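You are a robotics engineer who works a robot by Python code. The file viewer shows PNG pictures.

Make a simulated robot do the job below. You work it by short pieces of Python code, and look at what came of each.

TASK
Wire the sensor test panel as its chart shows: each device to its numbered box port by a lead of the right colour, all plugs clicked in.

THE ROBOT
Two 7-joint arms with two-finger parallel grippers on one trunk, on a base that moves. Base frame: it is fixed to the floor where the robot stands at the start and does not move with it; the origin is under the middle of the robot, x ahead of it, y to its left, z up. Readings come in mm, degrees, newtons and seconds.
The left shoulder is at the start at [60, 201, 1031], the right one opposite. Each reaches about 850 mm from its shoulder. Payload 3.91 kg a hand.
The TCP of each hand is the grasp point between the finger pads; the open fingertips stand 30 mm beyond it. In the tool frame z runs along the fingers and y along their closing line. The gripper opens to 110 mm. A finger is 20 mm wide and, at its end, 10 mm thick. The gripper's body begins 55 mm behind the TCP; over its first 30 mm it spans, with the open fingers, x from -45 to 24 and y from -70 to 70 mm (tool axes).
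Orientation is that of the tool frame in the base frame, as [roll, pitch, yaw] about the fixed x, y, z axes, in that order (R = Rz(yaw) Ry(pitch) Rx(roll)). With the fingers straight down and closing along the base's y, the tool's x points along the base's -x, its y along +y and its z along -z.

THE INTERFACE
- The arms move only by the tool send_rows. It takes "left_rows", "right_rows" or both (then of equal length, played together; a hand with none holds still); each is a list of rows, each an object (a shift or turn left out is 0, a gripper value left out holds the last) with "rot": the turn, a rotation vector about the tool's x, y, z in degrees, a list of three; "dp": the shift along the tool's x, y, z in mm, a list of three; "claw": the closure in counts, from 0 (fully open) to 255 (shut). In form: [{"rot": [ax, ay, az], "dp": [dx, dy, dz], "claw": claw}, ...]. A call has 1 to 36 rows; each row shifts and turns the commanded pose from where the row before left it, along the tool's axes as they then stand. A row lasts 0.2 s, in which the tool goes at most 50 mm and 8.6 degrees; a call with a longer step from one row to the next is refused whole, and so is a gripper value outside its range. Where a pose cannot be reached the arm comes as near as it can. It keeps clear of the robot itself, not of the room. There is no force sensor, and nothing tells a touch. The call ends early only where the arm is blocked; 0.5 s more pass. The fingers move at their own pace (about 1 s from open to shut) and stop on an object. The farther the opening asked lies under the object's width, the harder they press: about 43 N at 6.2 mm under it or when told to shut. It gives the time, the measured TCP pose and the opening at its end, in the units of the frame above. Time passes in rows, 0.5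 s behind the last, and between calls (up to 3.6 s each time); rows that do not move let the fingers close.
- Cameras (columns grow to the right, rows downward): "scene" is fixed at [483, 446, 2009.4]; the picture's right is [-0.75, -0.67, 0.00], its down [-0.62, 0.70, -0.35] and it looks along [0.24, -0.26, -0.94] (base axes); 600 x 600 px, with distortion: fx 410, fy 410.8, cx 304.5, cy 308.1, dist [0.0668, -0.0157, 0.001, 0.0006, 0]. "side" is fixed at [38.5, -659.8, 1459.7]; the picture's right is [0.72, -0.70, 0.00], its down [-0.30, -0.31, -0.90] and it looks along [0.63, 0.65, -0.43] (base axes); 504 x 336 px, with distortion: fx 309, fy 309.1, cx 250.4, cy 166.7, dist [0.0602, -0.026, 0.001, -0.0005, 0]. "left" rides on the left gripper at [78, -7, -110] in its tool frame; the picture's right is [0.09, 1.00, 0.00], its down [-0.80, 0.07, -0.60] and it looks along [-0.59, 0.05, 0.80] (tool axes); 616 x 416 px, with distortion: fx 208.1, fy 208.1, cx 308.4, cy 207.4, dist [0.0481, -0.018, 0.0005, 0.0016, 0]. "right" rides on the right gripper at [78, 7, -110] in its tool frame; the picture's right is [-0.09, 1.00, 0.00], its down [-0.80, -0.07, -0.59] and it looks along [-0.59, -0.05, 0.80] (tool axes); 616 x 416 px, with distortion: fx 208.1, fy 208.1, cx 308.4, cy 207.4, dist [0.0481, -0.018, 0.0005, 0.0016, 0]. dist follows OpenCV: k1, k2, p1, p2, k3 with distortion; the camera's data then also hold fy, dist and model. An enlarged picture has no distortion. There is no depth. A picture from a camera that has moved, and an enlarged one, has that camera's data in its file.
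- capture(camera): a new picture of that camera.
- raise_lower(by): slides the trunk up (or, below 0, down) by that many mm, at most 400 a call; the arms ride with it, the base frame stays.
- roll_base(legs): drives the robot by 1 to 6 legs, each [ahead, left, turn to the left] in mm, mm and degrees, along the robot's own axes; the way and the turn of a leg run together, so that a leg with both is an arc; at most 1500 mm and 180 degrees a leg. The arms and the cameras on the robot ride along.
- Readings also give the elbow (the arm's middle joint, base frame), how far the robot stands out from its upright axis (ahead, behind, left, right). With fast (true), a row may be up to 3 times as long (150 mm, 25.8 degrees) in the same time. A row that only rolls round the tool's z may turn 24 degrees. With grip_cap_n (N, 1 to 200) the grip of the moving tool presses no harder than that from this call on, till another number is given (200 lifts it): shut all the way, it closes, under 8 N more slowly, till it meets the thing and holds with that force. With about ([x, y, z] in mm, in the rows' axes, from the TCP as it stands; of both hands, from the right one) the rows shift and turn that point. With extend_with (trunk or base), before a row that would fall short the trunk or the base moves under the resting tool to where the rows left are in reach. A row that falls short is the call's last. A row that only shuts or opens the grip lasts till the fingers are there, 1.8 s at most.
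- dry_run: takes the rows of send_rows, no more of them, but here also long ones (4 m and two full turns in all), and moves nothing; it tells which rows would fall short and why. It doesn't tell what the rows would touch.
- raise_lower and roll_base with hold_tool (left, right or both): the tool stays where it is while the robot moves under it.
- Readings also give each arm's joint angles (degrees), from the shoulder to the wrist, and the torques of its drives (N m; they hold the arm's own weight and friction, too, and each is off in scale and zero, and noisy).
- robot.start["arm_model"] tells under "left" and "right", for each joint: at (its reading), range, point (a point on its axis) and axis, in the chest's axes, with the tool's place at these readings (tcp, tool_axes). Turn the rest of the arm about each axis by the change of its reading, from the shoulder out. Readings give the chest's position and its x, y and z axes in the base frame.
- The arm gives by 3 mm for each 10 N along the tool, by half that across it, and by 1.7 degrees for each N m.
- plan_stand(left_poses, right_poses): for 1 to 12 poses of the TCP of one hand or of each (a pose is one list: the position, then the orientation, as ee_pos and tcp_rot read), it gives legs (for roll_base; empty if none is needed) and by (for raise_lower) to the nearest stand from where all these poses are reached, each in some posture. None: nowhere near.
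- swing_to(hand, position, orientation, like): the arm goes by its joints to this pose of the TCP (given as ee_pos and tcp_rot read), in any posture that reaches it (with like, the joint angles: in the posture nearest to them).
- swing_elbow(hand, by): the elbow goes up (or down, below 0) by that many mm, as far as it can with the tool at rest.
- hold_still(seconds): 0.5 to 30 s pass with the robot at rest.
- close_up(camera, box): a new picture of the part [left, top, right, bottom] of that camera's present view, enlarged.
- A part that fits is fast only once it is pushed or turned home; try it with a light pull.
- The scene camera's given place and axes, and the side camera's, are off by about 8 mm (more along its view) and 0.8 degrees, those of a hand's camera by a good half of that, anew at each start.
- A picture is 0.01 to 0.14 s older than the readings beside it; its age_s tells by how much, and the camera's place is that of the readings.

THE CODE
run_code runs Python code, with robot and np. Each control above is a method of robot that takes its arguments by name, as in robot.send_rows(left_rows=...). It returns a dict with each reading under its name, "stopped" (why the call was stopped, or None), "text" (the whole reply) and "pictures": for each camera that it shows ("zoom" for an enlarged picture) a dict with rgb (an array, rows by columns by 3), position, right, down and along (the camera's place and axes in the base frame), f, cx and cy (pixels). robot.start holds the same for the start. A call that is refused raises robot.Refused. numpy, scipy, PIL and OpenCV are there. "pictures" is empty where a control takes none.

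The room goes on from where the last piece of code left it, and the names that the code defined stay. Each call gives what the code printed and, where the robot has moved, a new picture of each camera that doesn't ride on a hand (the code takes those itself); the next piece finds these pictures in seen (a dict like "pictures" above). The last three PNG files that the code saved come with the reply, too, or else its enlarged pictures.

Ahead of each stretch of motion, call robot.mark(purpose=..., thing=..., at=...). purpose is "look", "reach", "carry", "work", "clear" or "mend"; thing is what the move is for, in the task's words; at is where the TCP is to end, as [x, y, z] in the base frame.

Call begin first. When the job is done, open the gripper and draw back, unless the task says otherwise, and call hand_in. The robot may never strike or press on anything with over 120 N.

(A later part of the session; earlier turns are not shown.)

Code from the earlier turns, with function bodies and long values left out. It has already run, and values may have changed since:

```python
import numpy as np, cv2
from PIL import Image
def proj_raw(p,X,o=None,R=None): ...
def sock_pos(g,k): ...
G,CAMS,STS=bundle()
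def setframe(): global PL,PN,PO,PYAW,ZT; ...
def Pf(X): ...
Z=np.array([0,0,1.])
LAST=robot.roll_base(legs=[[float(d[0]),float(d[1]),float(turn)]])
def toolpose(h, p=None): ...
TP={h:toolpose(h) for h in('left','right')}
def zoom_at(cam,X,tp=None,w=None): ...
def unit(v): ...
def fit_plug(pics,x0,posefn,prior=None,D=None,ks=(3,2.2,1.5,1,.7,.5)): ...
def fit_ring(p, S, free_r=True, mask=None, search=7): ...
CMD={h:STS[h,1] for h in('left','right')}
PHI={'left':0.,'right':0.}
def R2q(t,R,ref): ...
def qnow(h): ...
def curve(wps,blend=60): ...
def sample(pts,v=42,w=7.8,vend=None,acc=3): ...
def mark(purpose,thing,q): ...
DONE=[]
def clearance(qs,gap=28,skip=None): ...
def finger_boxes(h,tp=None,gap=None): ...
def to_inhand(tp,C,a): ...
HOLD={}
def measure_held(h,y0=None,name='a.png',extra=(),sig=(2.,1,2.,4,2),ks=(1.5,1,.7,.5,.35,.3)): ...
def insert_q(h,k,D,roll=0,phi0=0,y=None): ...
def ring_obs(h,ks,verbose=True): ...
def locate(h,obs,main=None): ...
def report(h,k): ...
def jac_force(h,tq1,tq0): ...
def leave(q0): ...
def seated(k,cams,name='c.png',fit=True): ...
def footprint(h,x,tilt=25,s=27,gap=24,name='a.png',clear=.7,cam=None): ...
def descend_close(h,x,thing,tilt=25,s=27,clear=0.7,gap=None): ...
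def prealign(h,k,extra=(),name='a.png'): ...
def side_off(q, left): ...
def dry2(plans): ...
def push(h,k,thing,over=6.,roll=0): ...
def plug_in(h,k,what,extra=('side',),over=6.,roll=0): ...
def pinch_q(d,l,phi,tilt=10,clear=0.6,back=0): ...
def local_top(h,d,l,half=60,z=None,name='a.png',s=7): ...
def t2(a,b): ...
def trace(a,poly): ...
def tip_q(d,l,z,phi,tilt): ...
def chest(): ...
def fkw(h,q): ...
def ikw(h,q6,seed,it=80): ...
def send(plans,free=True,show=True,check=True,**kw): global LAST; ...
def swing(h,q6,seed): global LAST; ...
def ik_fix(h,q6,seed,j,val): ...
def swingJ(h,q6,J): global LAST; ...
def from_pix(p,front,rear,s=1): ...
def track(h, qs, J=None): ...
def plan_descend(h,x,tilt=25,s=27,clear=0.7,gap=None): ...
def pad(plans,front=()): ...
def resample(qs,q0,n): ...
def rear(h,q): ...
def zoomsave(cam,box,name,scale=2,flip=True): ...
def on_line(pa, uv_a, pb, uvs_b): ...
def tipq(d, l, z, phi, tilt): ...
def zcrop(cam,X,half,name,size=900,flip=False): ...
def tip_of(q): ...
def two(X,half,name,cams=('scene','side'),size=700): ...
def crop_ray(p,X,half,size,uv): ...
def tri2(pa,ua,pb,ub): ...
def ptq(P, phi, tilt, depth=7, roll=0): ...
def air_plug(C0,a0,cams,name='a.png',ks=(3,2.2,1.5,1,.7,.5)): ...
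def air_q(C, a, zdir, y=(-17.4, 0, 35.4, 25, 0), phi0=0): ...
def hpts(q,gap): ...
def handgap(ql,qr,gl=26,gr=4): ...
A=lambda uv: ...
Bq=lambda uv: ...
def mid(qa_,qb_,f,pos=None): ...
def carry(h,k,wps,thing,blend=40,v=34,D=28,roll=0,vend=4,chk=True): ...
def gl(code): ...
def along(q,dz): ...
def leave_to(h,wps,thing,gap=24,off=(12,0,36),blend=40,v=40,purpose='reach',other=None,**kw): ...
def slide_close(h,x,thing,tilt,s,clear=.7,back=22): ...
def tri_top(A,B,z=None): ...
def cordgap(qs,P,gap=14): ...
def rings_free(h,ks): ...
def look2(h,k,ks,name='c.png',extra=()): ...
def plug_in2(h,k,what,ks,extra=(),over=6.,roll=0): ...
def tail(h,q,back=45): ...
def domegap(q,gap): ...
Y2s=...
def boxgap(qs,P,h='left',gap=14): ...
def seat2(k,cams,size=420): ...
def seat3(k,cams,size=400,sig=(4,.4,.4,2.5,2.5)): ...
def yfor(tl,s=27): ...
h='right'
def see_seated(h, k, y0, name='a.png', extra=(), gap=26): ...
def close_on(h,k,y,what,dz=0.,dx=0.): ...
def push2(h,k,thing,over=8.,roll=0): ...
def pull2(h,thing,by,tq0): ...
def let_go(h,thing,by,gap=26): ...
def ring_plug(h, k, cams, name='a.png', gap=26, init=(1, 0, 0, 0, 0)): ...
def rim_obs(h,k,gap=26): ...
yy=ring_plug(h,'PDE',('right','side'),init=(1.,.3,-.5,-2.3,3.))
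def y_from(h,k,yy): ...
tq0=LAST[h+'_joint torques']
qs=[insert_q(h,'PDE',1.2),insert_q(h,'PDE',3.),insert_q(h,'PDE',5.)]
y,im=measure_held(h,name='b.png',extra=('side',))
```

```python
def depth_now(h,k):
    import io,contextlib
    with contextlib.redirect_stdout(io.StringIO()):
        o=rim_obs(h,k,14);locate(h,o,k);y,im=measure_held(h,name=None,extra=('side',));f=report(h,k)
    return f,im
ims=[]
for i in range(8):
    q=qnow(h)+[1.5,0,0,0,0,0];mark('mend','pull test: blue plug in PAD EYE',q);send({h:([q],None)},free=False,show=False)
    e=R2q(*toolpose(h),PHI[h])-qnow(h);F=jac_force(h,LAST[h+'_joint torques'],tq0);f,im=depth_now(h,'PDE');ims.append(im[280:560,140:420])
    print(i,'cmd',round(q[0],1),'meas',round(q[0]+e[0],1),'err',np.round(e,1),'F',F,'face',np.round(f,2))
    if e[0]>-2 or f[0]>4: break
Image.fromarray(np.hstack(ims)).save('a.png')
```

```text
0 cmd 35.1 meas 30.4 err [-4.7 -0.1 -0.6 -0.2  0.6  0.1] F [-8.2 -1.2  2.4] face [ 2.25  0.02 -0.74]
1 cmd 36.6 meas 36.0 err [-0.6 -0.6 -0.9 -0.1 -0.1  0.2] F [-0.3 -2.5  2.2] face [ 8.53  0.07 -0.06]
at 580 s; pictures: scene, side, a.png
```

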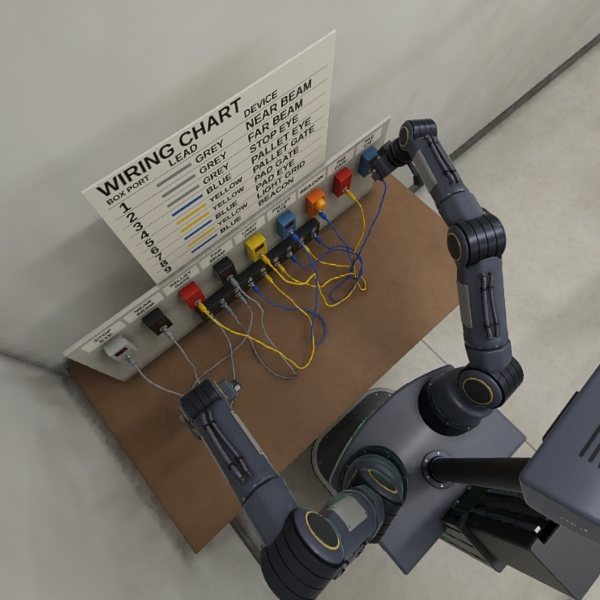

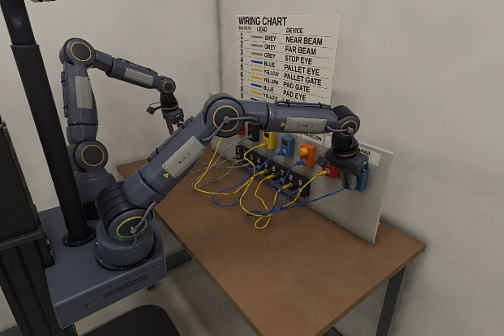

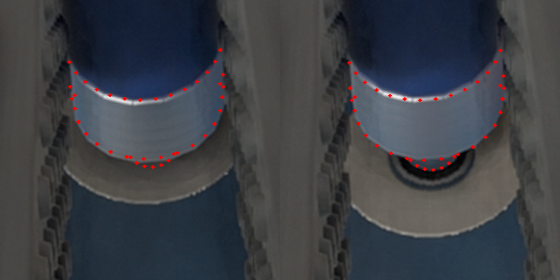

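```python
CMD[h]=TP[h];qs=[insert_q(h,'PDE',13),insert_q(h,'PDE',18)];mark('mend','blue plug clear of PAD EYE',qs[-1]);send({h:(qs,None)},free=True)
o=ring_obs(h,['PDE'],verbose=False) or rim_obs(h,'PDE',14);print([(x[0],round(x[3],2),x[4]) for x in o])
locate(h,o,'PDE');y,im=measure_held(h,name=None,extra=('side',));f=report(h,'PDE')
CMD[h]=TP[h];Y0=HOLD[h].copy();ims=[];steps=[[12,7,3.5],[1.],[-1.5],[-4.],[-8.],[-14.]];tq0=LAST[h+'_joint torques']
for Ds in steps:
    qs=[insert_q(h,'PDE',d,y=Y0) for d in Ds];mark('mend','blue plug into PAD EYE',qs[-1]);send({h:(qs,None)},free=False,show=False)
    e=R2q(*toolpose(h),PHI[h])-qnow(h);F=jac_force(h,LAST[h+'_joint torques'],tq0);f,im=depth_now(h,'PDE');ims.append(im[280:560,140:420])
    print(Ds[-1],'meas',round(qs[-1][0]+e[0],1),'err',np.round(e,1),'F',F,'face',np.round(f,2),np.round(HOLD[h],1))
Image.fromarray(np.hstack(ims)).save('a.png')
```

```text
right t 580.7 rows 2 q [  45.6 -419.9 1023.8    0.    18.9    0. ] err [-1.1  1.2  0.3  0.   0.2 -0.1] gap 12.7 J [  2  43 -34  50  14  66 -29]
[('PDE', np.float64(9.49), 26)]
locate: shift (d,l,z) [-0.03  0.34  0.47] rot [ 0.   -0.01  0.01] rms 0.14
held [-18.31  -0.02  32.57  18.57  -0.06] change [-0.27  0.02  0.16 -0.28 -0.04] {'n': 89, 'med': 0.4100365104313037, 'good': 74}
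face (d,l,z) [16.95  1.02  0.67] tip [7.75 1.01 0.74] yaw -0.0 pitch 0.4
3.5 meas 33.3 err [ 2.   0.3  0.   0.2 -0.2  0.1] F [1.9 1.1 2.3] face [ 6.06  0.   -0.23] [-17.9   0.   32.4  19.1  -0. ]
1.0 meas 31.3 err [ 2.6 -0.5  0.4  0.2 -0.4  0.2] F [4.6 0.4 1.8] face [ 3.91 -0.05 -0.57] [-17.7   0.   32.   19.3  -0. ]
-1.5 meas 29.1 err [ 2.9 -0.1  0.2  0.2 -0.5  0.2] F [2.4 1.5 4.5] face [ 1.18 -0.09 -0.81] [-17.5  -0.1  32.4  19.9  -0.1]
-4.0 meas 26.2 err [ 2.4 -1.3  1.4  0.2 -0.6  0.1] F [6.  0.9 3. ] face [-0.32 -0.08 -0.6 ] [-17.9  -0.1  33.   19.8  -0.1]
-8.0 meas 26.0 err [ 6.2 -1.2  1.   0.1 -1.   0.2] F [11.6  1.4  3.3] face [-0.99 -0.19 -1.02] [-17.2  -0.1  32.   20.2  -0.2]
-14.0 meas 25.5 err [11.7 -0.1  0.7  0.2 -1.8  0.5] F [24.3  1.   3.6] face [-3.57  0.25  0.27] [-18.5  -0.1  33.9  19.4  -0.1]
at 584 s; pictures: scene, side, a.png
```

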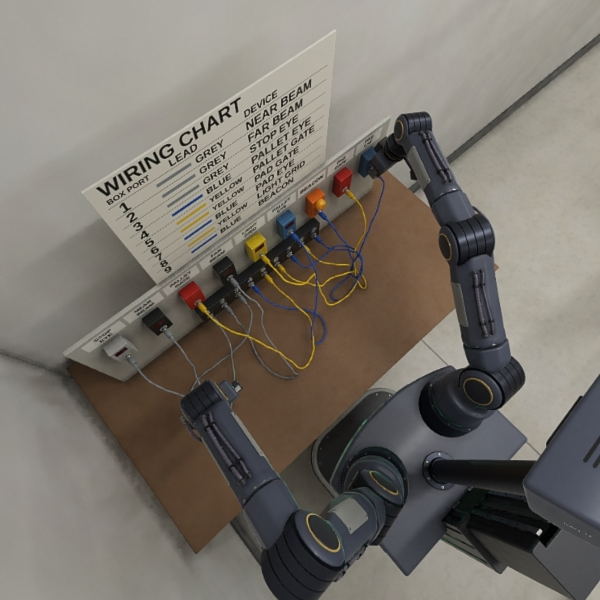

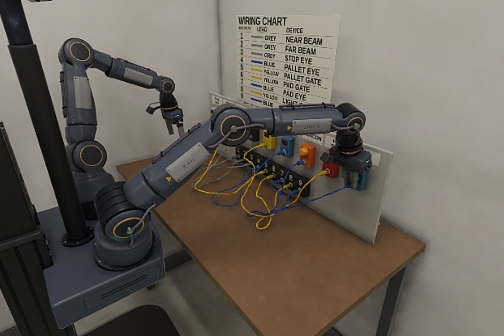

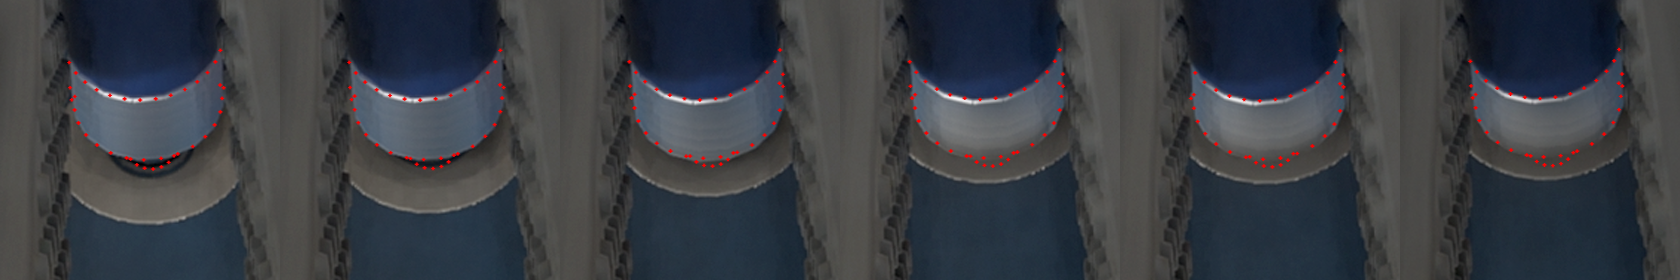

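```python
ims=[]
for Ds in ([-6.,1.5],[3.2],[4.7],[6.2]):
    qs=[insert_q(h,'PDE',d,y=Y0) for d in Ds];mark('mend','light pull: blue plug in PAD EYE',qs[-1]);send({h:(qs,None)},free=False,show=False)
    e=R2q(*toolpose(h),PHI[h])-qnow(h);F=jac_force(h,LAST[h+'_joint torques'],tq0);f,im=depth_now(h,'PDE');ims.append(im[280:560,140:420])
    print(Ds[-1],'meas',round(qs[-1][0]+e[0],1),'err',np.round(e,1),'F',F,'face',np.round(f,2),np.round(HOLD[h],1))
    if qs[-1][0]+e[0]>27.6 or f[0]>1.0: break
Image.fromarray(np.hstack(ims)).save('a.png')
```

```text
1.5 meas 27.2 err [-2.1  0.8 -0.4  0.2  0.2 -0.1] F [-2.1  3.5  0.4] face [-0.37 -0.01 -0.67] [-17.9  -0.1  33.   19.7  -0.1]
3.2 meas 26.9 err [-4.   0.3  0.   0.1  0.5 -0.1] F [-8.6  3.   2.8] face [-0.51 -0.06 -0.71] [-18.1  -0.1  33.3  19.6  -0.1]
4.7 meas 28.5 err [-3.9  0.4 -0.8  0.1  0.8  0. ] F [-12.9   2.2   4.5] face [ 0.15 -0.04 -0.89] [-17.8  -0.1  32.9  19.8  -0.1]
at 586 s; pictures: scene, side, a.png
```

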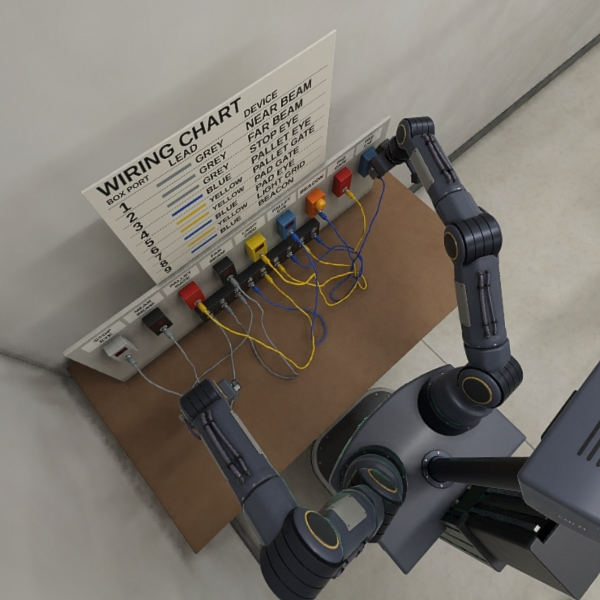

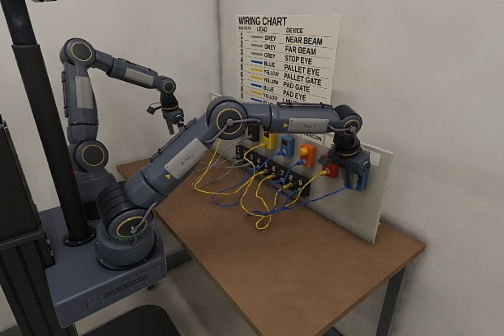

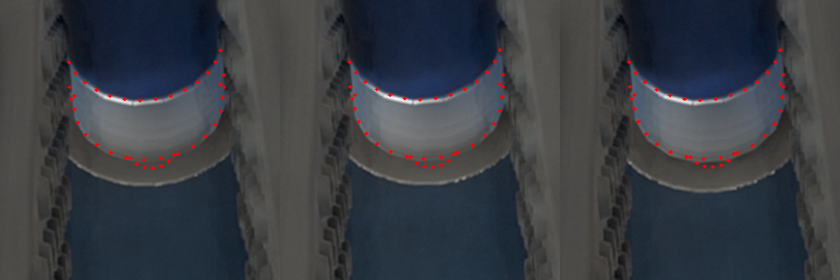

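```python
qs=[insert_q(h,'PDE',d,y=Y0) for d in (-2.,-9.,-9.)];mark('mend','blue plug into PAD EYE',qs[-1]);send({h:(qs,None)},free=False)
f,im1=depth_now(h,'PDE');print(f,jac_force(h,LAST[h+'_joint torques'],tq0))
let_go(h,'blue plug in PAD EYE',-5.5)
for i in range(2): locate(h,rim_obs(h,'PDE'),'PDE')
yy=ring_plug(h,'PDE',('right','side'),init=(.4,.2,-.4,-1.5,2.))
```

```text
right t 586.6 rows 3 q [  18.8 -420.  1024.1    0.1   18.6    0. ] err [ 7.7 -0.2  0.1  0.1 -0.9  0.3] gap 12.7 J [  5  49 -33  39  14  72 -28]
[-0.79 -0.16 -0.89] [10.7  0.9  2.7]
right t 588.0 rows 4 q [  24.3 -420.  1024.1    0.1   18.6    0. ] err [-1.4 -0.4  0.6  0.3  0.2 -0.1] gap 25.5 J [  4  48 -33  41  14  70 -28]
rim PDE [0.23 0.57] 9.44 30
locate: shift (d,l,z) [ 0.58 -0.22 -0.09] rot [-0.    0.01 -0.  ] rms 0.22
rim PDE [-0.01 -0.  ] 9.48 31
locate: shift (d,l,z) [0.11 0.01 0.09] rot [0. 0. 0.] rms 0.08
PDE ('right', 'side') [-0.18  0.11 -0.61 -0.76 -0.17] {'n': 129, 'med': 0.41435946313130223, 'good': 102}
at 588 s; pictures: scene, side, a.png
```

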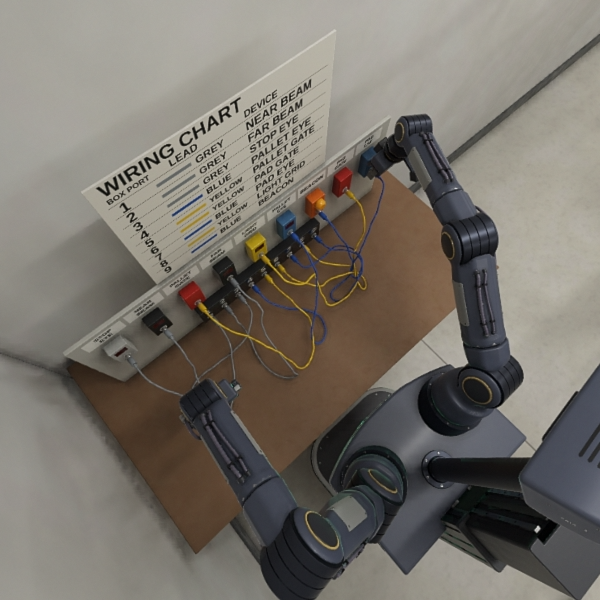

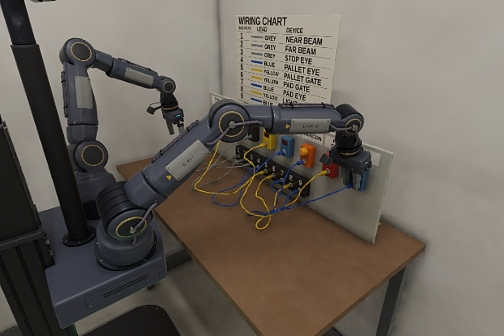

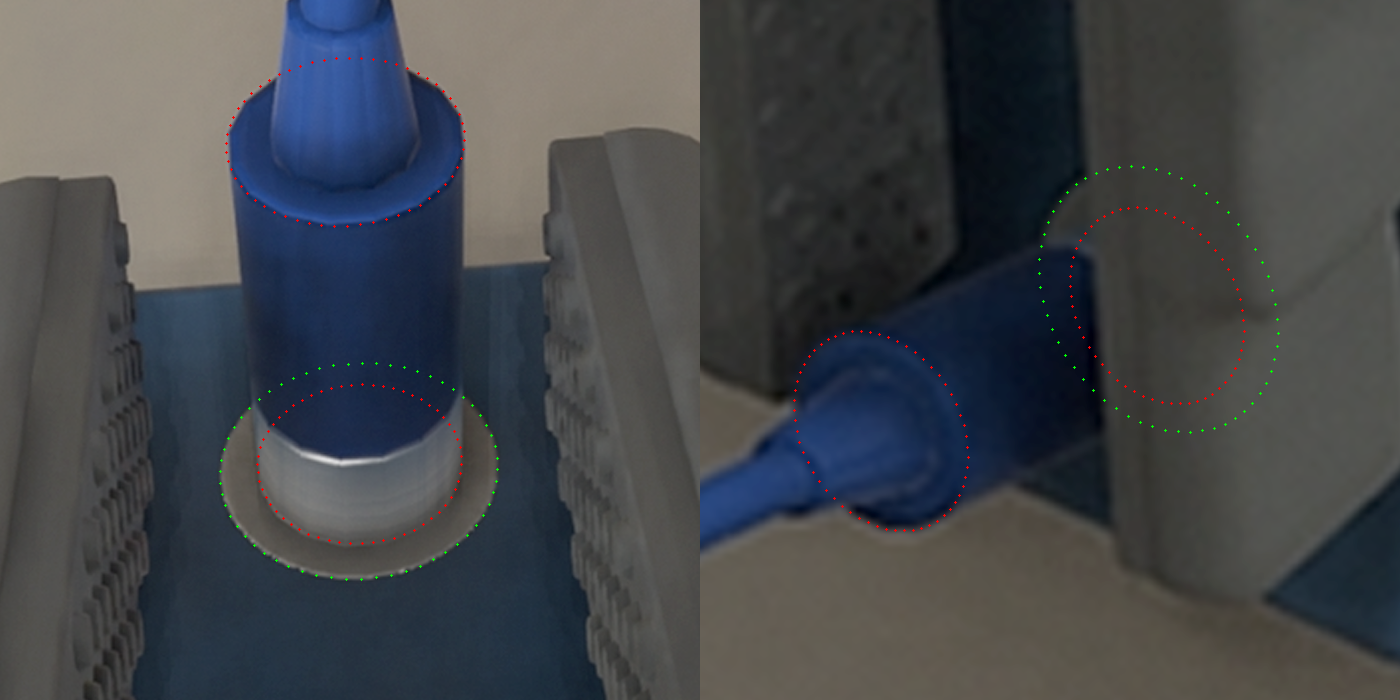

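```python
DONE.append('PDE')
CMD[h]=TP[h];q0=qnow(h);HOLD[h]=yfor(24);qg=insert_q(h,'PDG',1.9)
wp=[q0,q0+[14,0,42,0,0,0],qg+[16,0,44,0,0,0],qg]
qs=list(sample(curve(wp,blend=[20,20]),v=30,vend=5));print(len(qs),clearance(qs[2:],26),boxgap(qs,Y2s,'right',26))
mark('mend','yellow plug in PAD GATE',qg)
send({h:(qs,None)},free=True)
for i in range(2): locate(h,rim_obs(h,'PDG'),'PDG')
yy=ring_plug(h,'PDG',('right','side'),init=(1.7,.1,-.4,-1,2.));y=y_from(h,'PDG',yy);print(np.round(y,2))
Image.fromarray(seat2('PDE',('scene','side'),500)).save('b.png')
```

```text
10 {'fing-panel': (9.9, 7), 'fing-table': (193.0, 7), 'dome': (49.1, 7), 'plugs': (28.6, 0), 'body-panel': (14.8, 7), 'body-table': (264.5, 7)} [90, 96, 88, 69, 56, 52, 44, 40, 39, 38]
right t 590.4 rows 10 q [  31.3 -315.  1023.3   -0.    24.     0. ] err [-0.6  0.9 -0.5  0.  -0.2  0.1] gap 25.5 J [-12  41 -36  64  12  53 -20]
rim PDG [0.37 1.03] 9.44 30
locate: shift (d,l,z) [ 0.74 -0.36 -0.54] rot [-0.    0.01 -0.  ] rms 0.17
rim PDG [-0.03 -0.07] 9.47 31
locate: shift (d,l,z) [0.18 0.03 0.19] rot [ 0. -0.  0.] rms 0.15
PDG ('right', 'side') [ 1.24 -0.03 -0.23 -0.17  0.73] {'n': 138, 'med': 0.3785573963465825, 'good': 108}
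[-18.26  -0.27  34.23  23.15  -0.21]
PDE ('scene', 'side') [-1.06  0.62 -0.74 -1.25  1.14] {'n': 148, 'med': 0.3510657304035855, 'good': 115}
at 590 s; pictures: scene, side, a.png, b.png
```

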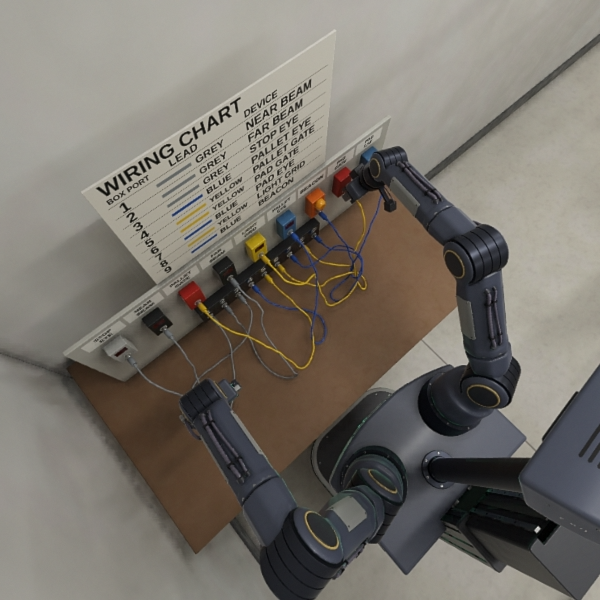

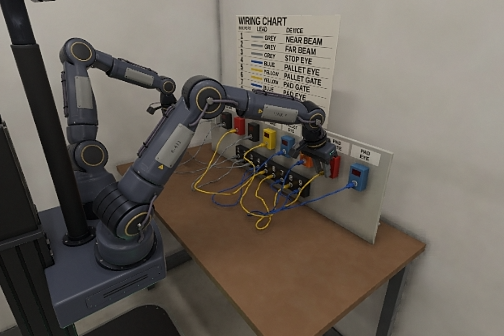

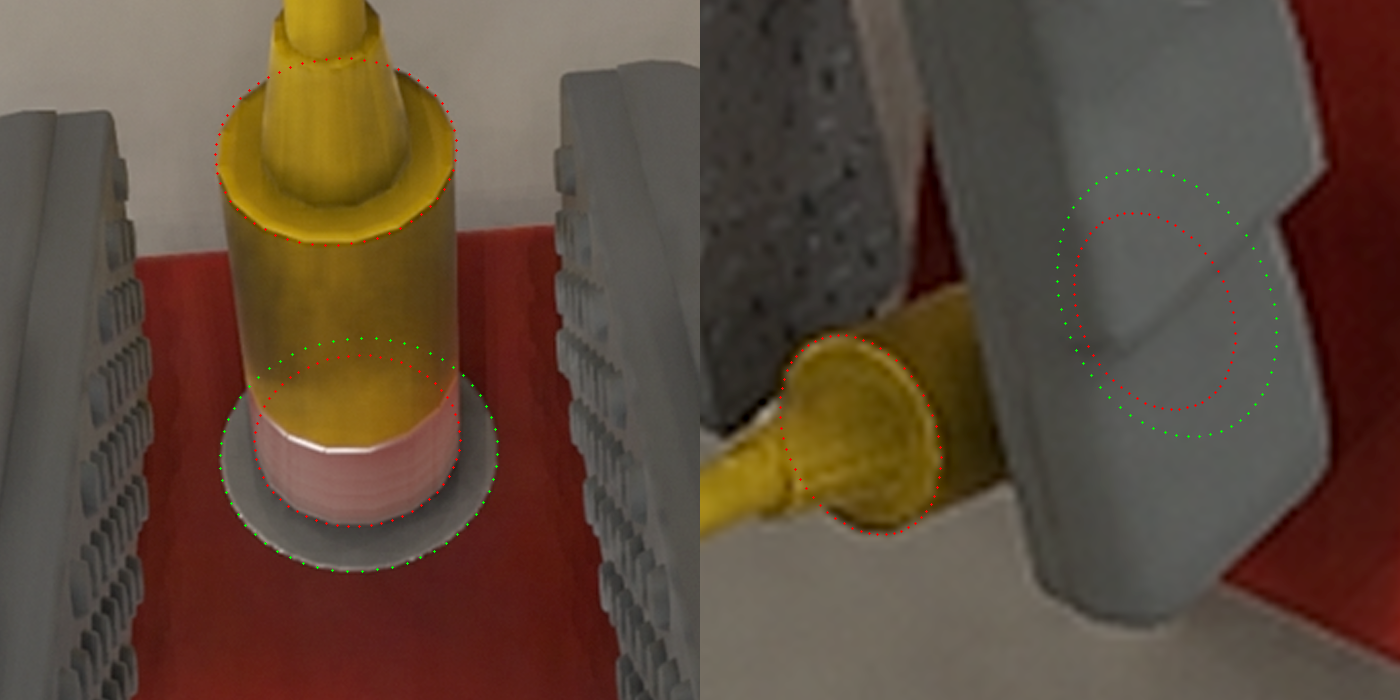

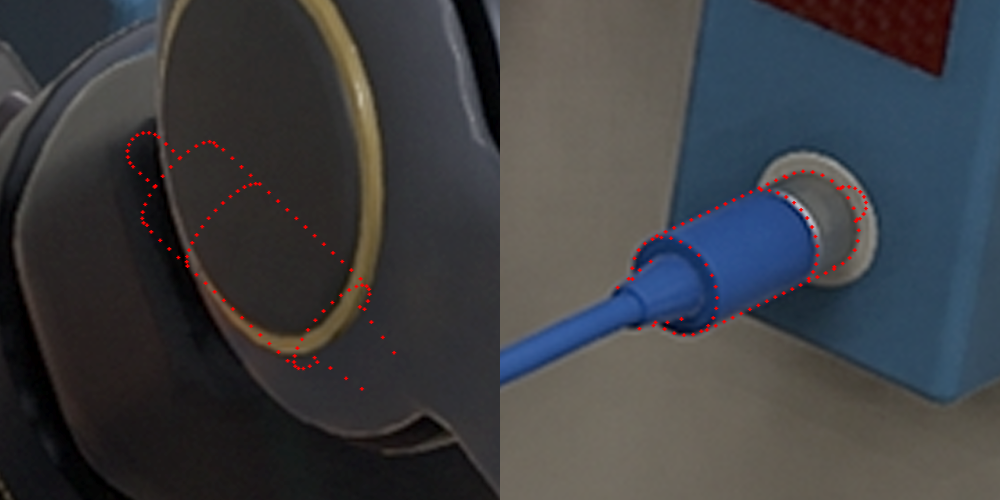

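```python
print(h, qnow('right'), qnow('left'), y, DONE)
```

```text
right [  31.12 -314.74 1023.2     0.01   23.96    0.03] [ 235.83  330.19 1005.6    -0.09    7.93   -0.02] [-18.26  -0.27  34.23  23.15  -0.21] ['7', '2', '3', 'STOP', '8', '6', 'FAR', '9', 'NEAR', '5', 'LIGHT', 'PLE', '1', 'PLG', 'PDE']
at 590 s; pictures: none, as the robot has not moved
```

```python
p=robot.capture(camera='right')['pictures']['right'];Image.fromarray(p['rgb']).resize((1232,832)).save('a.png')
p=robot.capture(camera='scene')['pictures']['scene'];Image.fromarray(p['rgb']).resize((1200,1200)).save('b.png')
```

```text
at 590 s; pictures: a.png, b.png
```

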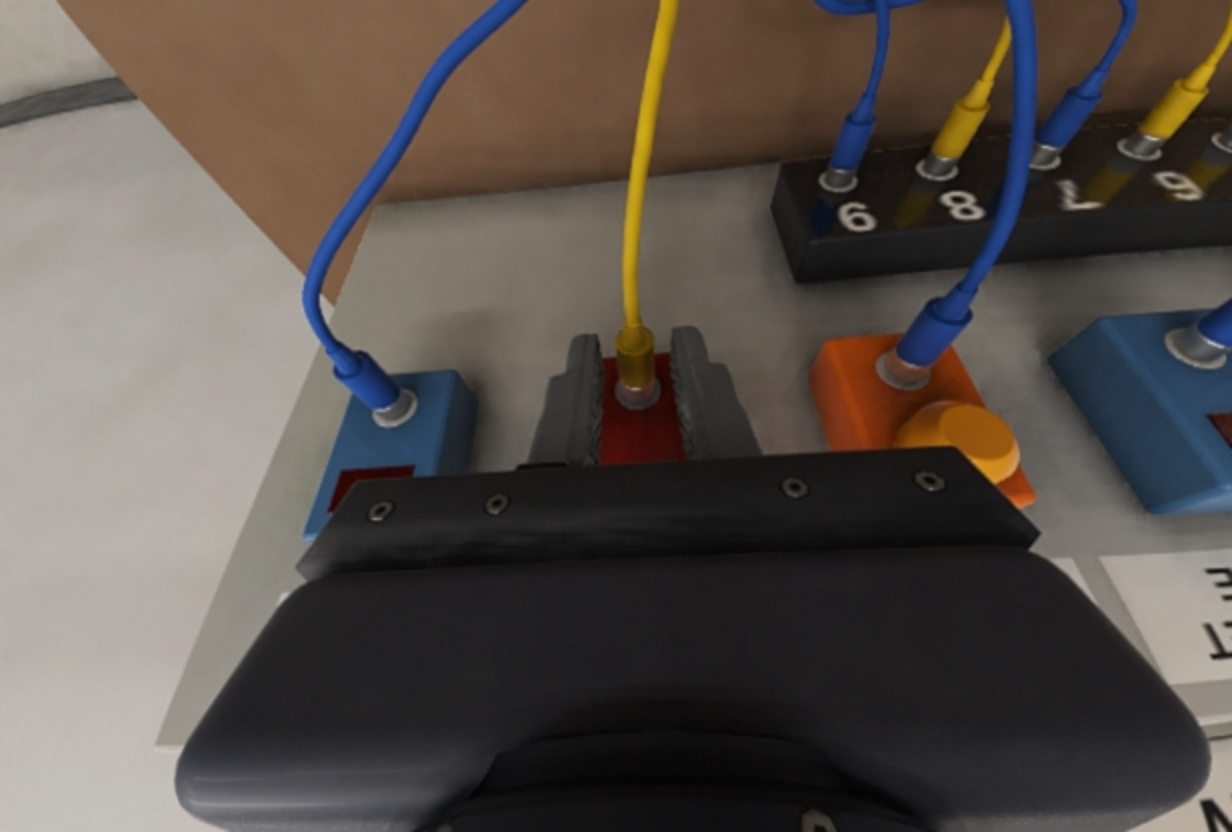

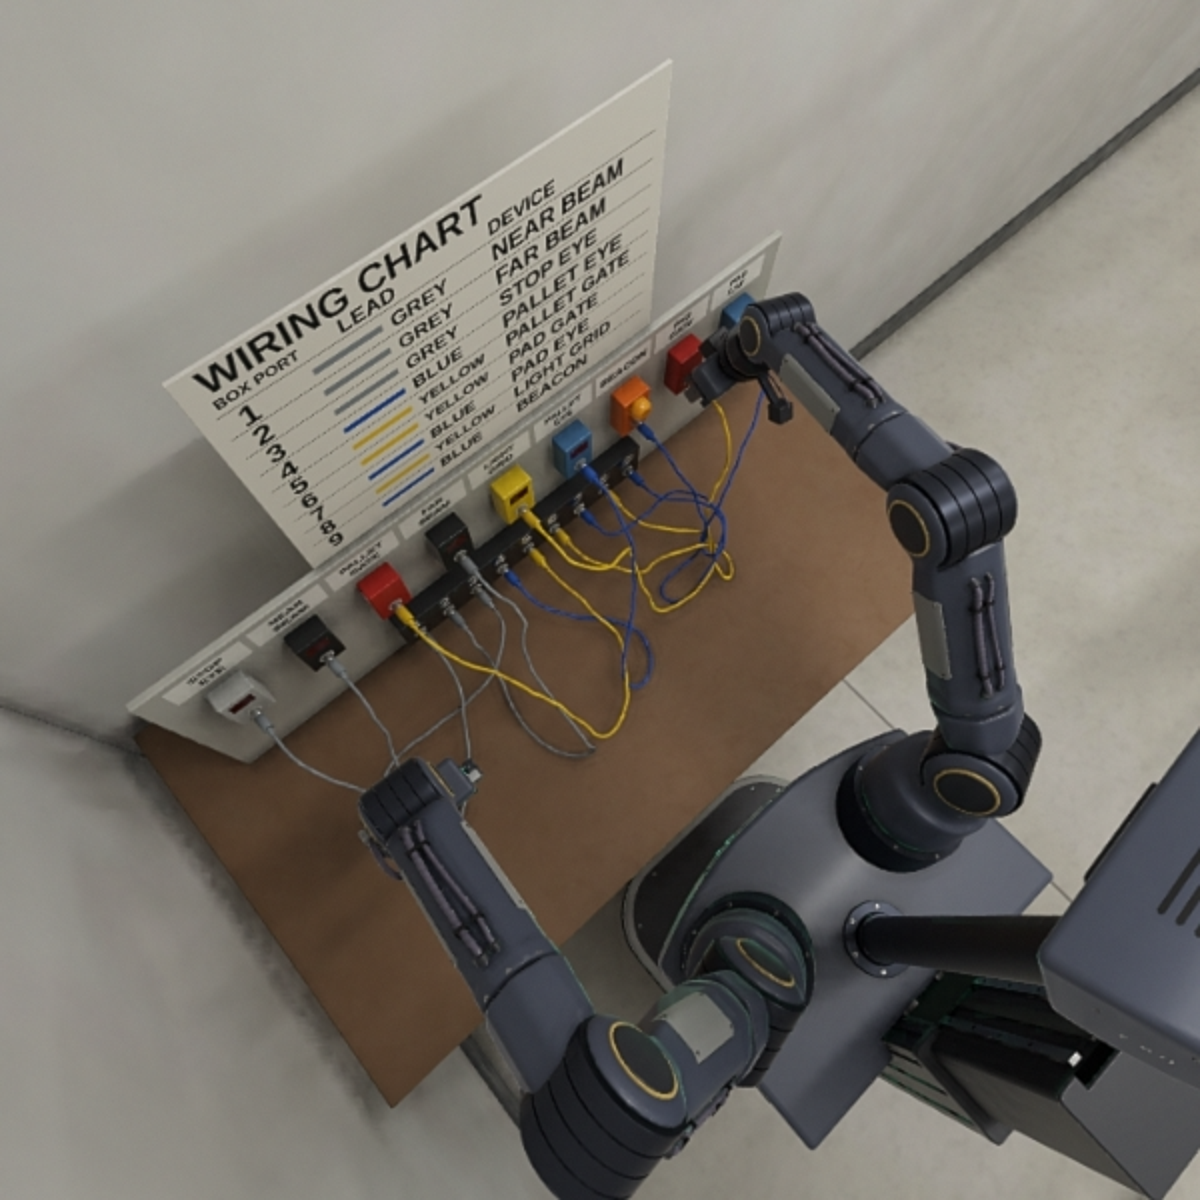

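```python
h='right';what='yellow plug in PAD GATE'
close_on(h,'PDG',y,what,dz=0,dx=1.0)
print(LAST[h+'_finger_gap'])
tq0=LAST[h+'_joint torques']
qs=[insert_q(h,'PDG',d) for d in (-2,-9,-9)]
print(np.round(qs,2))
mark('mend',what,qs[-1]);send({h:(qs,None)},free=False)
print('force',jac_force(h,LAST[h+'_joint torques'],tq0))
f,im=depth_now(h,'PDG');Image.fromarray(im).save('a.png') if isinstance(im,np.ndarray) else im.save('a.png')
```

```text
right t 591.2 rows 2 q [  32.7 -315.  1022.3    0.    23.9    0.1] err [ 0.1  0.   0.7  0.   0.  -0.2] gap 12.2 J [-13  40 -36  64  11  53 -20]
12.2
[[  29.2  -314.96 1022.91   -0.     23.15    0.  ]
 [  22.2  -314.96 1022.91   -0.     23.15    0.  ]
 [  22.2  -314.96 1022.91   -0.     23.15    0.  ]]
right t 591.9 rows 3 q [  22.2 -315.  1022.9   -0.    23.2    0. ] err [ 7.3 -0.2  1.1  0.  -1.1 -0.1] gap 12.2 J [-12  42 -36  60  11  57 -19]
force [16.5  0.6 -0.5]
at 592 s; pictures: scene, side, a.png
```

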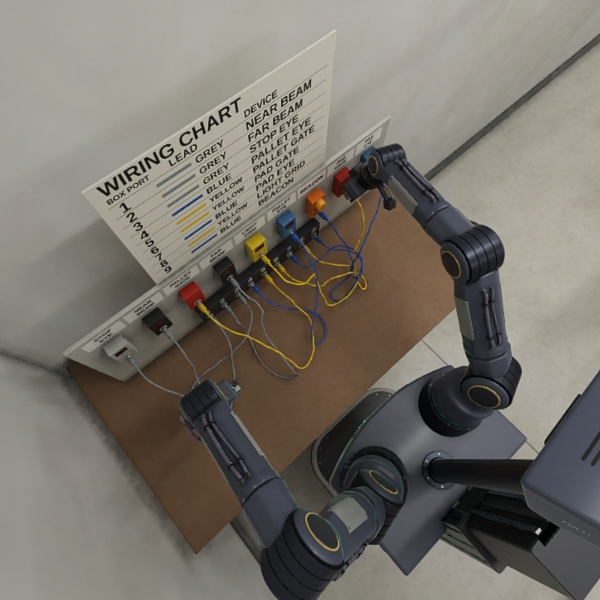

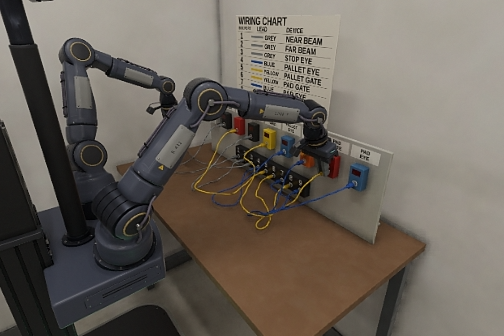

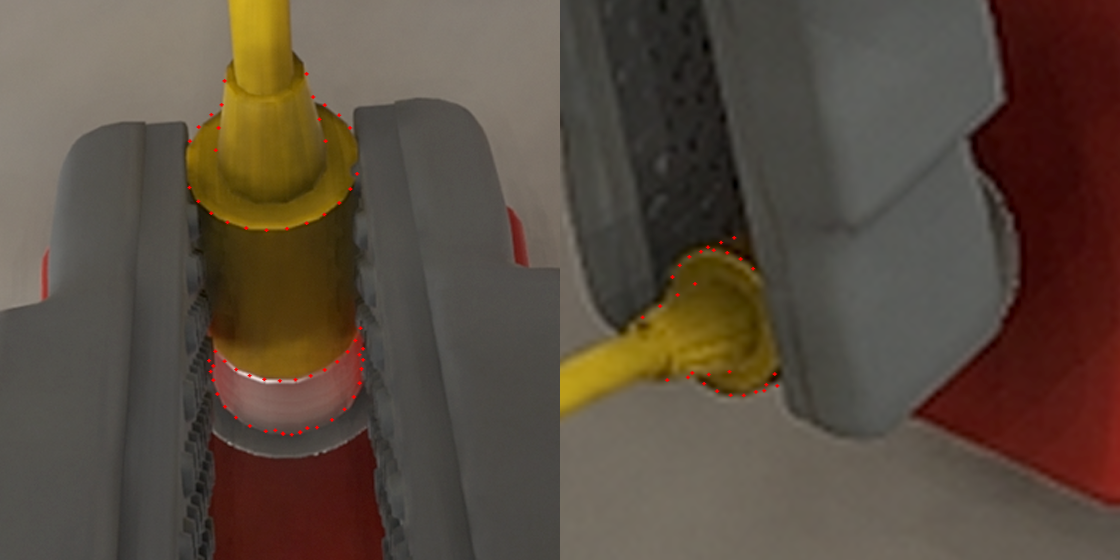

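```python
print(f)
let_go(h,what,-5.5)
for _ in range(2): locate(h,rim_obs(h,'PDG',26),'PDG')
yy=ring_plug(h,'PDG',(h,),'a.png')
```

```text
[-0.59 -0.11 -0.61]
right t 593.5 rows 4 q [  27.7 -315.  1022.9   -0.    23.2    0. ] err [-1.4  0.3 -0.2  0.   0.  -0.1] gap 26.4 J [-12  42 -36  62  11  55 -19]
rim PDG [-0.01  0.28] 9.47 31
locate: shift (d,l,z) [ 0.3   0.01 -0.07] rot [0. 0. 0.] rms 0.12
rim PDG [-0.05  0.01] 9.48 31
locate: shift (d,l,z) [0.19 0.05 0.12] rot [0. 0. 0.] rms 0.13
PDG ('right',) [-0.37  0.03 -0.48 -0.37 -0.44] {'n': 97, 'med': 0.44533406847607715, 'good': 74}
at 594 s; pictures: scene, side, a.png
```

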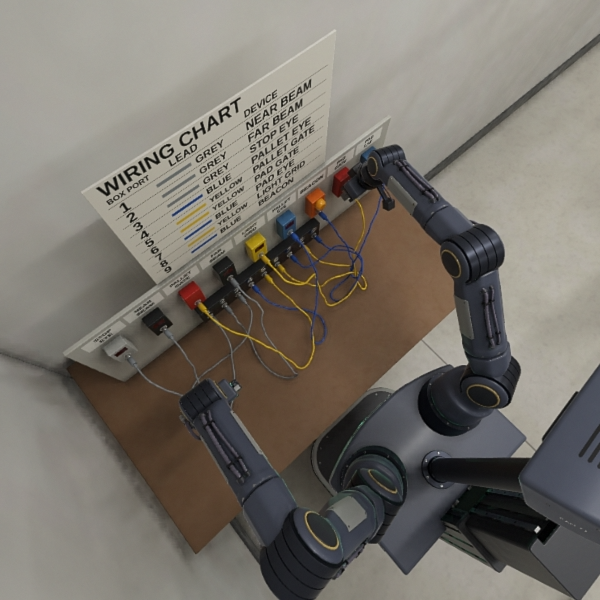

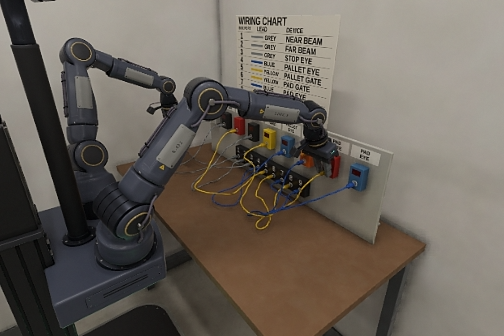

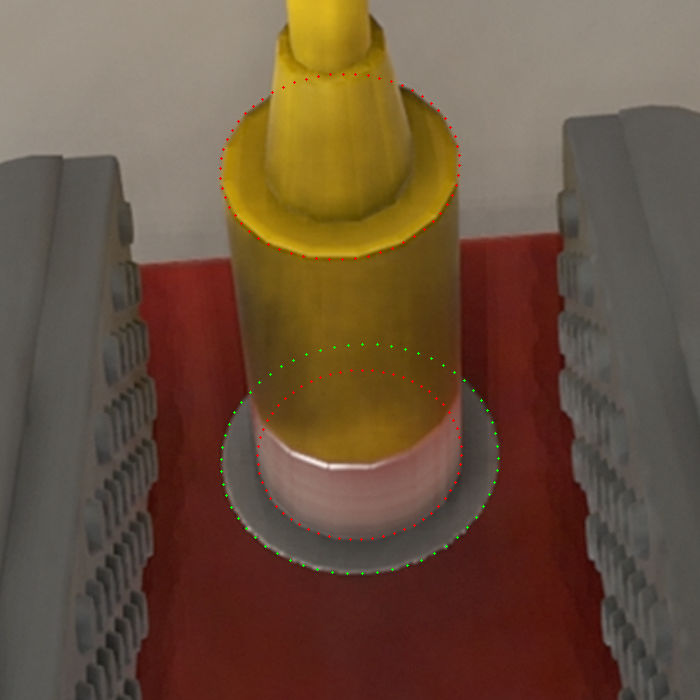

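```python
DONE.append('PDG')
CMD[h]=TP[h];q0=qnow(h);HOLD[h]=yfor(37,28);qg=insert_q(h,'BEAC',1.5)
print(np.round(q0,1),np.round(qg,1))
wp=[q0,q0+[16,0,44,0,2,0],qg+[46,-30,56,0,-4,0],qg+[26,0,32,0,0,0],qg]
qs=sample(curve(wp,[22,30,18]),v=34,vend=4)
print(np.round(qs,1));print([domegap(q,26) for q in qs]);print(clearance(qs,26))
print(clearance(qs[3:-3],26))
print(dry2({h:qs}))
```

```text
[  27.2 -314.7 1022.8    0.    23.2   -0.1] [  38.7 -210.  1022.     0.    37.     0. ]
[[  30.8 -314.7 1032.7    0.    23.6   -0.1]
 [  38.1 -314.2 1052.2    0.    24.5   -0.1]
 [  53.6 -296.  1069.6    0.    27.1   -0.1]
 [  68.7 -268.8 1073.7    0.    30.    -0. ]
 [  78.8 -239.7 1073.3    0.    33.2   -0. ]
 [  67.8 -216.1 1057.6    0.    36.2    0. ]
 [  53.6 -210.  1040.3    0.    37.     0. ]
 [  43.7 -210.  1028.1    0.    37.     0. ]
 [  38.7 -210.  1022.     0.    37.     0. ]]
[np.float64(56.1), np.float64(63.1), np.float64(53.5), np.float64(39.7), np.float64(36.4), np.float64(23.0), np.float64(11.8), np.float64(11.5), np.float64(9.5)]
{'fing-panel': (9.6, 0), 'fing-table': (193.2, 8), 'dome': (3.7, 7), 'plugs': (6.0, 0), 'body-panel': (13.7, 0), 'body-table': (238.8, 8)}
{'fing-panel': (42.0, 2), 'fing-table': (228.6, 2), 'dome': (20.0, 2), 'plugs': (43.0, 0), 'body-panel': (60.5, 0), 'body-table': (276.4, 2)}
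every row is in reach
at 594 s; pictures: scene, side
```

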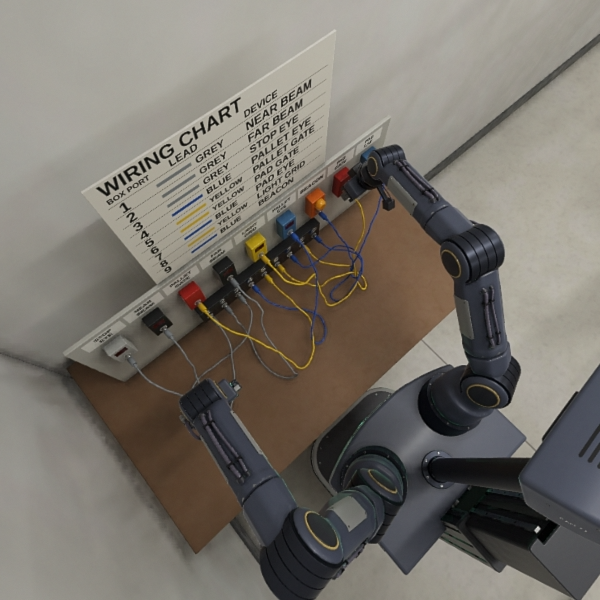

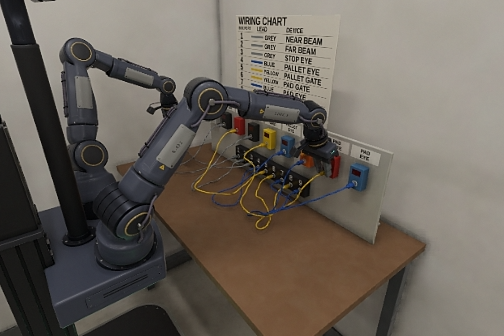

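```python
what='blue plug in BEACON'
mark('mend',what,qg);send({h:(qs,None)})
for _ in range(2): locate(h,rim_obs(h,'BEAC',26),'BEAC')
yy=ring_plug(h,'BEAC',(h,),'a.png');y=y_from(h,'BEAC',yy);print(np.round(y,2),np.round(HOLD[h],2),np.round(qnow(h),1))
```

```text
right t 595.7 rows 9 q [  38.7 -210.  1022.     0.    37.     0. ] err [-1.7  0.7  1.  -0.1 -0.1  0. ] gap 26.4 J [-29  37 -39  83   7  28  -8]
rim BEAC [-0.25  0.2 ] 9.47 29
locate: shift (d,l,z) [ 0.32  0.25 -0.07] rot [0. 0. 0.] rms 0.16
rim BEAC [-0.05 -0.04] 9.47 30
locate: shift (d,l,z) [0.27 0.06 0.15] rot [0. 0. 0.] rms 0.18
BEAC ('right',) [ 0.58  0.05 -0.38 -0.29  2.67] {'n': 94, 'med': 0.42528637571905875, 'good': 72}
[-15.67  -0.62  41.91  34.29  -0.21] [-15.87   0.    40.76  37.     0.  ] [  38.3 -209.8 1022.3   -0.    37.     0. ]
at 596 s; pictures: scene, side, a.png
```

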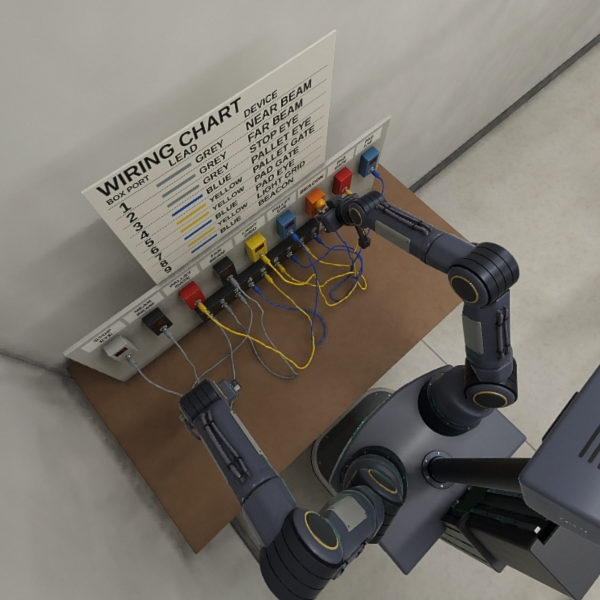

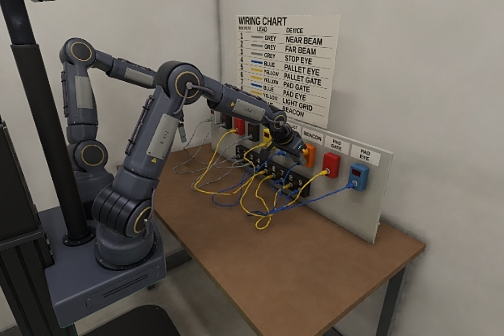

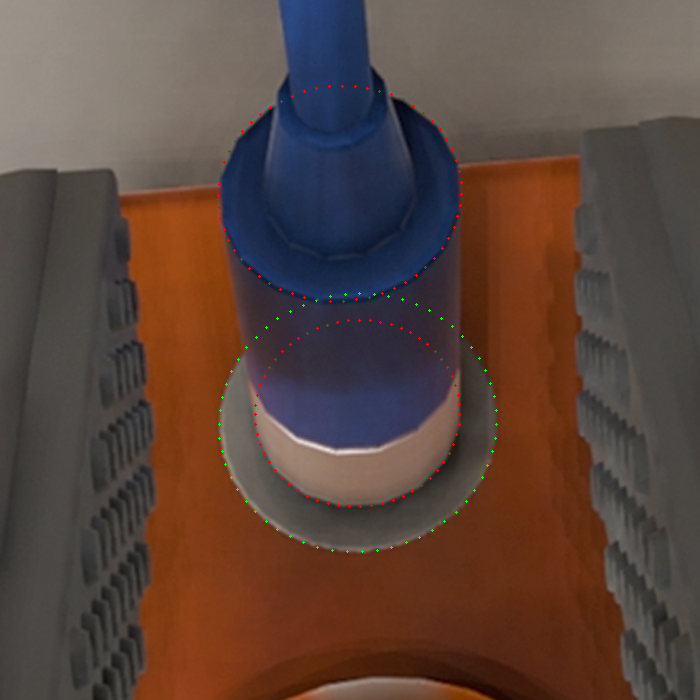

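```python
y[3]=35.0
print('dome',[domegap(insert_q(h,'BEAC',d,y=y),14) for d in (1,0,-1,-2)])
assert domegap(insert_q(h,'BEAC',-2,y=y),14)>3
close_on(h,'BEAC',y,what,dz=0,dx=0)
print(LAST[h+'_finger_gap'])
tq0=LAST[h+'_joint torques']
qs=[insert_q(h,'BEAC',d) for d in (-2,-9,-9)]
print(np.round(qs,2))
mark('mend',what,qs[-1]);send({h:(qs,None)},free=False)
print('force',jac_force(h,LAST[h+'_joint torques'],tq0))
f,im=depth_now(h,'BEAC');print(f);Image.fromarray(im).save('a.png') if isinstance(im,np.ndarray) else im.save('a.png')
```

```text
dome [np.float64(6.2), np.float64(5.2), np.float64(4.2), np.float64(3.2)]
right t 596.6 rows 2 q [  38.3 -209.8 1022.7   -0.1   37.     0. ] err [-1.   0.1  0.  -0.  -0.  -0.1] gap 12.7 J [-29  37 -39  83   7  28  -8]
12.7
[[  34.91 -209.97 1024.35   -0.     35.      0.  ]
 [  27.91 -209.97 1024.35   -0.     35.      0.  ]
 [  27.91 -209.97 1024.35   -0.     35.      0.  ]]
right t 597.4 rows 3 q [  27.9 -210.  1024.3   -0.    35.     0. ] err [ 7.1  0.1  0.1 -0.2 -1.   0.3] gap 12.6 J [-28  38 -38  79   8  34  -8]
force [14.6 -1.3 -0.6]
[-1.92 -0.12 -0.81]
at 597 s; pictures: scene, side, a.png
```

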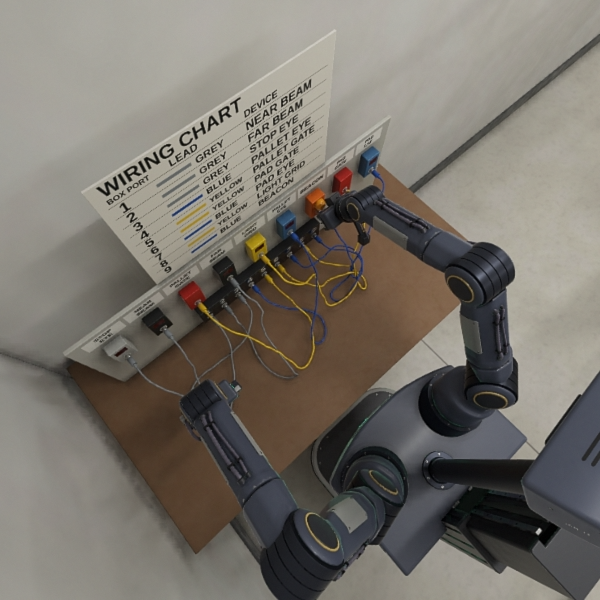

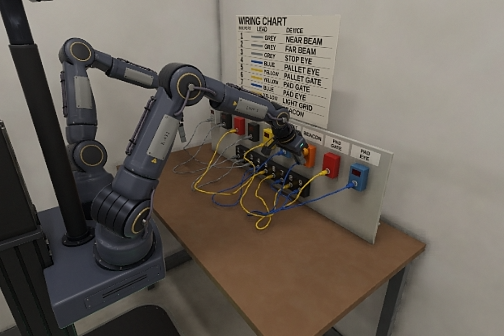

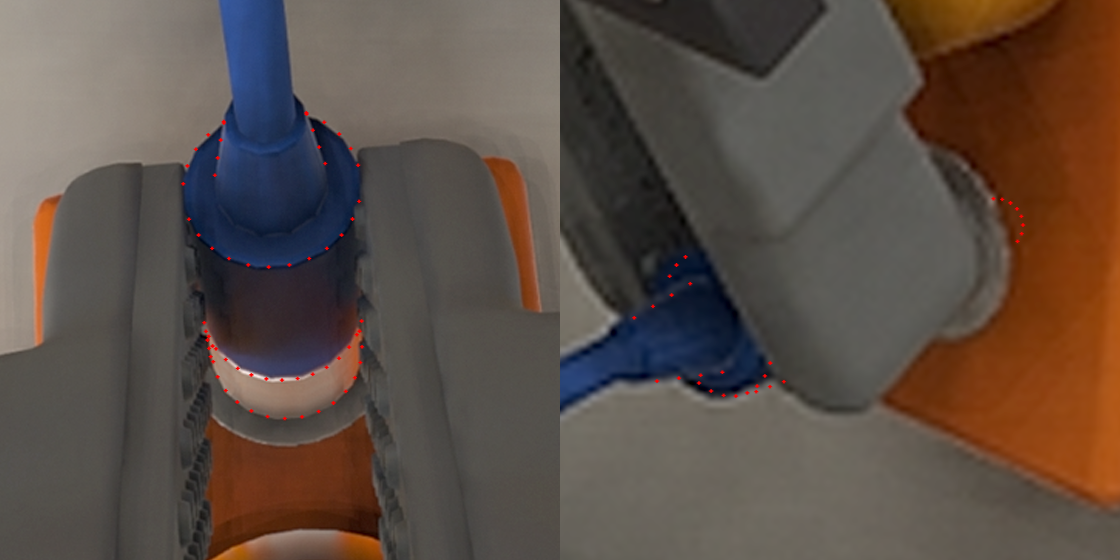

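```python
let_go(h,what,-5.5)
for _ in range(2): locate(h,rim_obs(h,'BEAC',26),'BEAC')
yy=ring_plug(h,'BEAC',(h,),'a.png');print(domegap(qnow(h),26))
```

```text
right t 598.7 rows 4 q [  33.4 -210.  1024.3   -0.    35.     0. ] err [-0.3 -0.5 -0.5 -0.2  0.   0. ] gap 26.1 J [-28  38 -38  80   7  32  -8]
rim BEAC [0.03 0.84] 9.42 30
locate: shift (d,l,z) [ 0.8  -0.03 -0.46] rot [ 0.    0.01 -0.  ] rms 0.3
rim BEAC [ 0.01 -0.02] 9.46 29
locate: shift (d,l,z) [ 0.32 -0.01  0.16] rot [ 0.  0. -0.] rms 0.21
BEAC ('right',) [ 0.23  0.04 -0.24  0.09 -0.25] {'n': 92, 'med': 0.39533824284245817, 'good': 74}
5.4
at 599 s; pictures: scene, side, a.png
```

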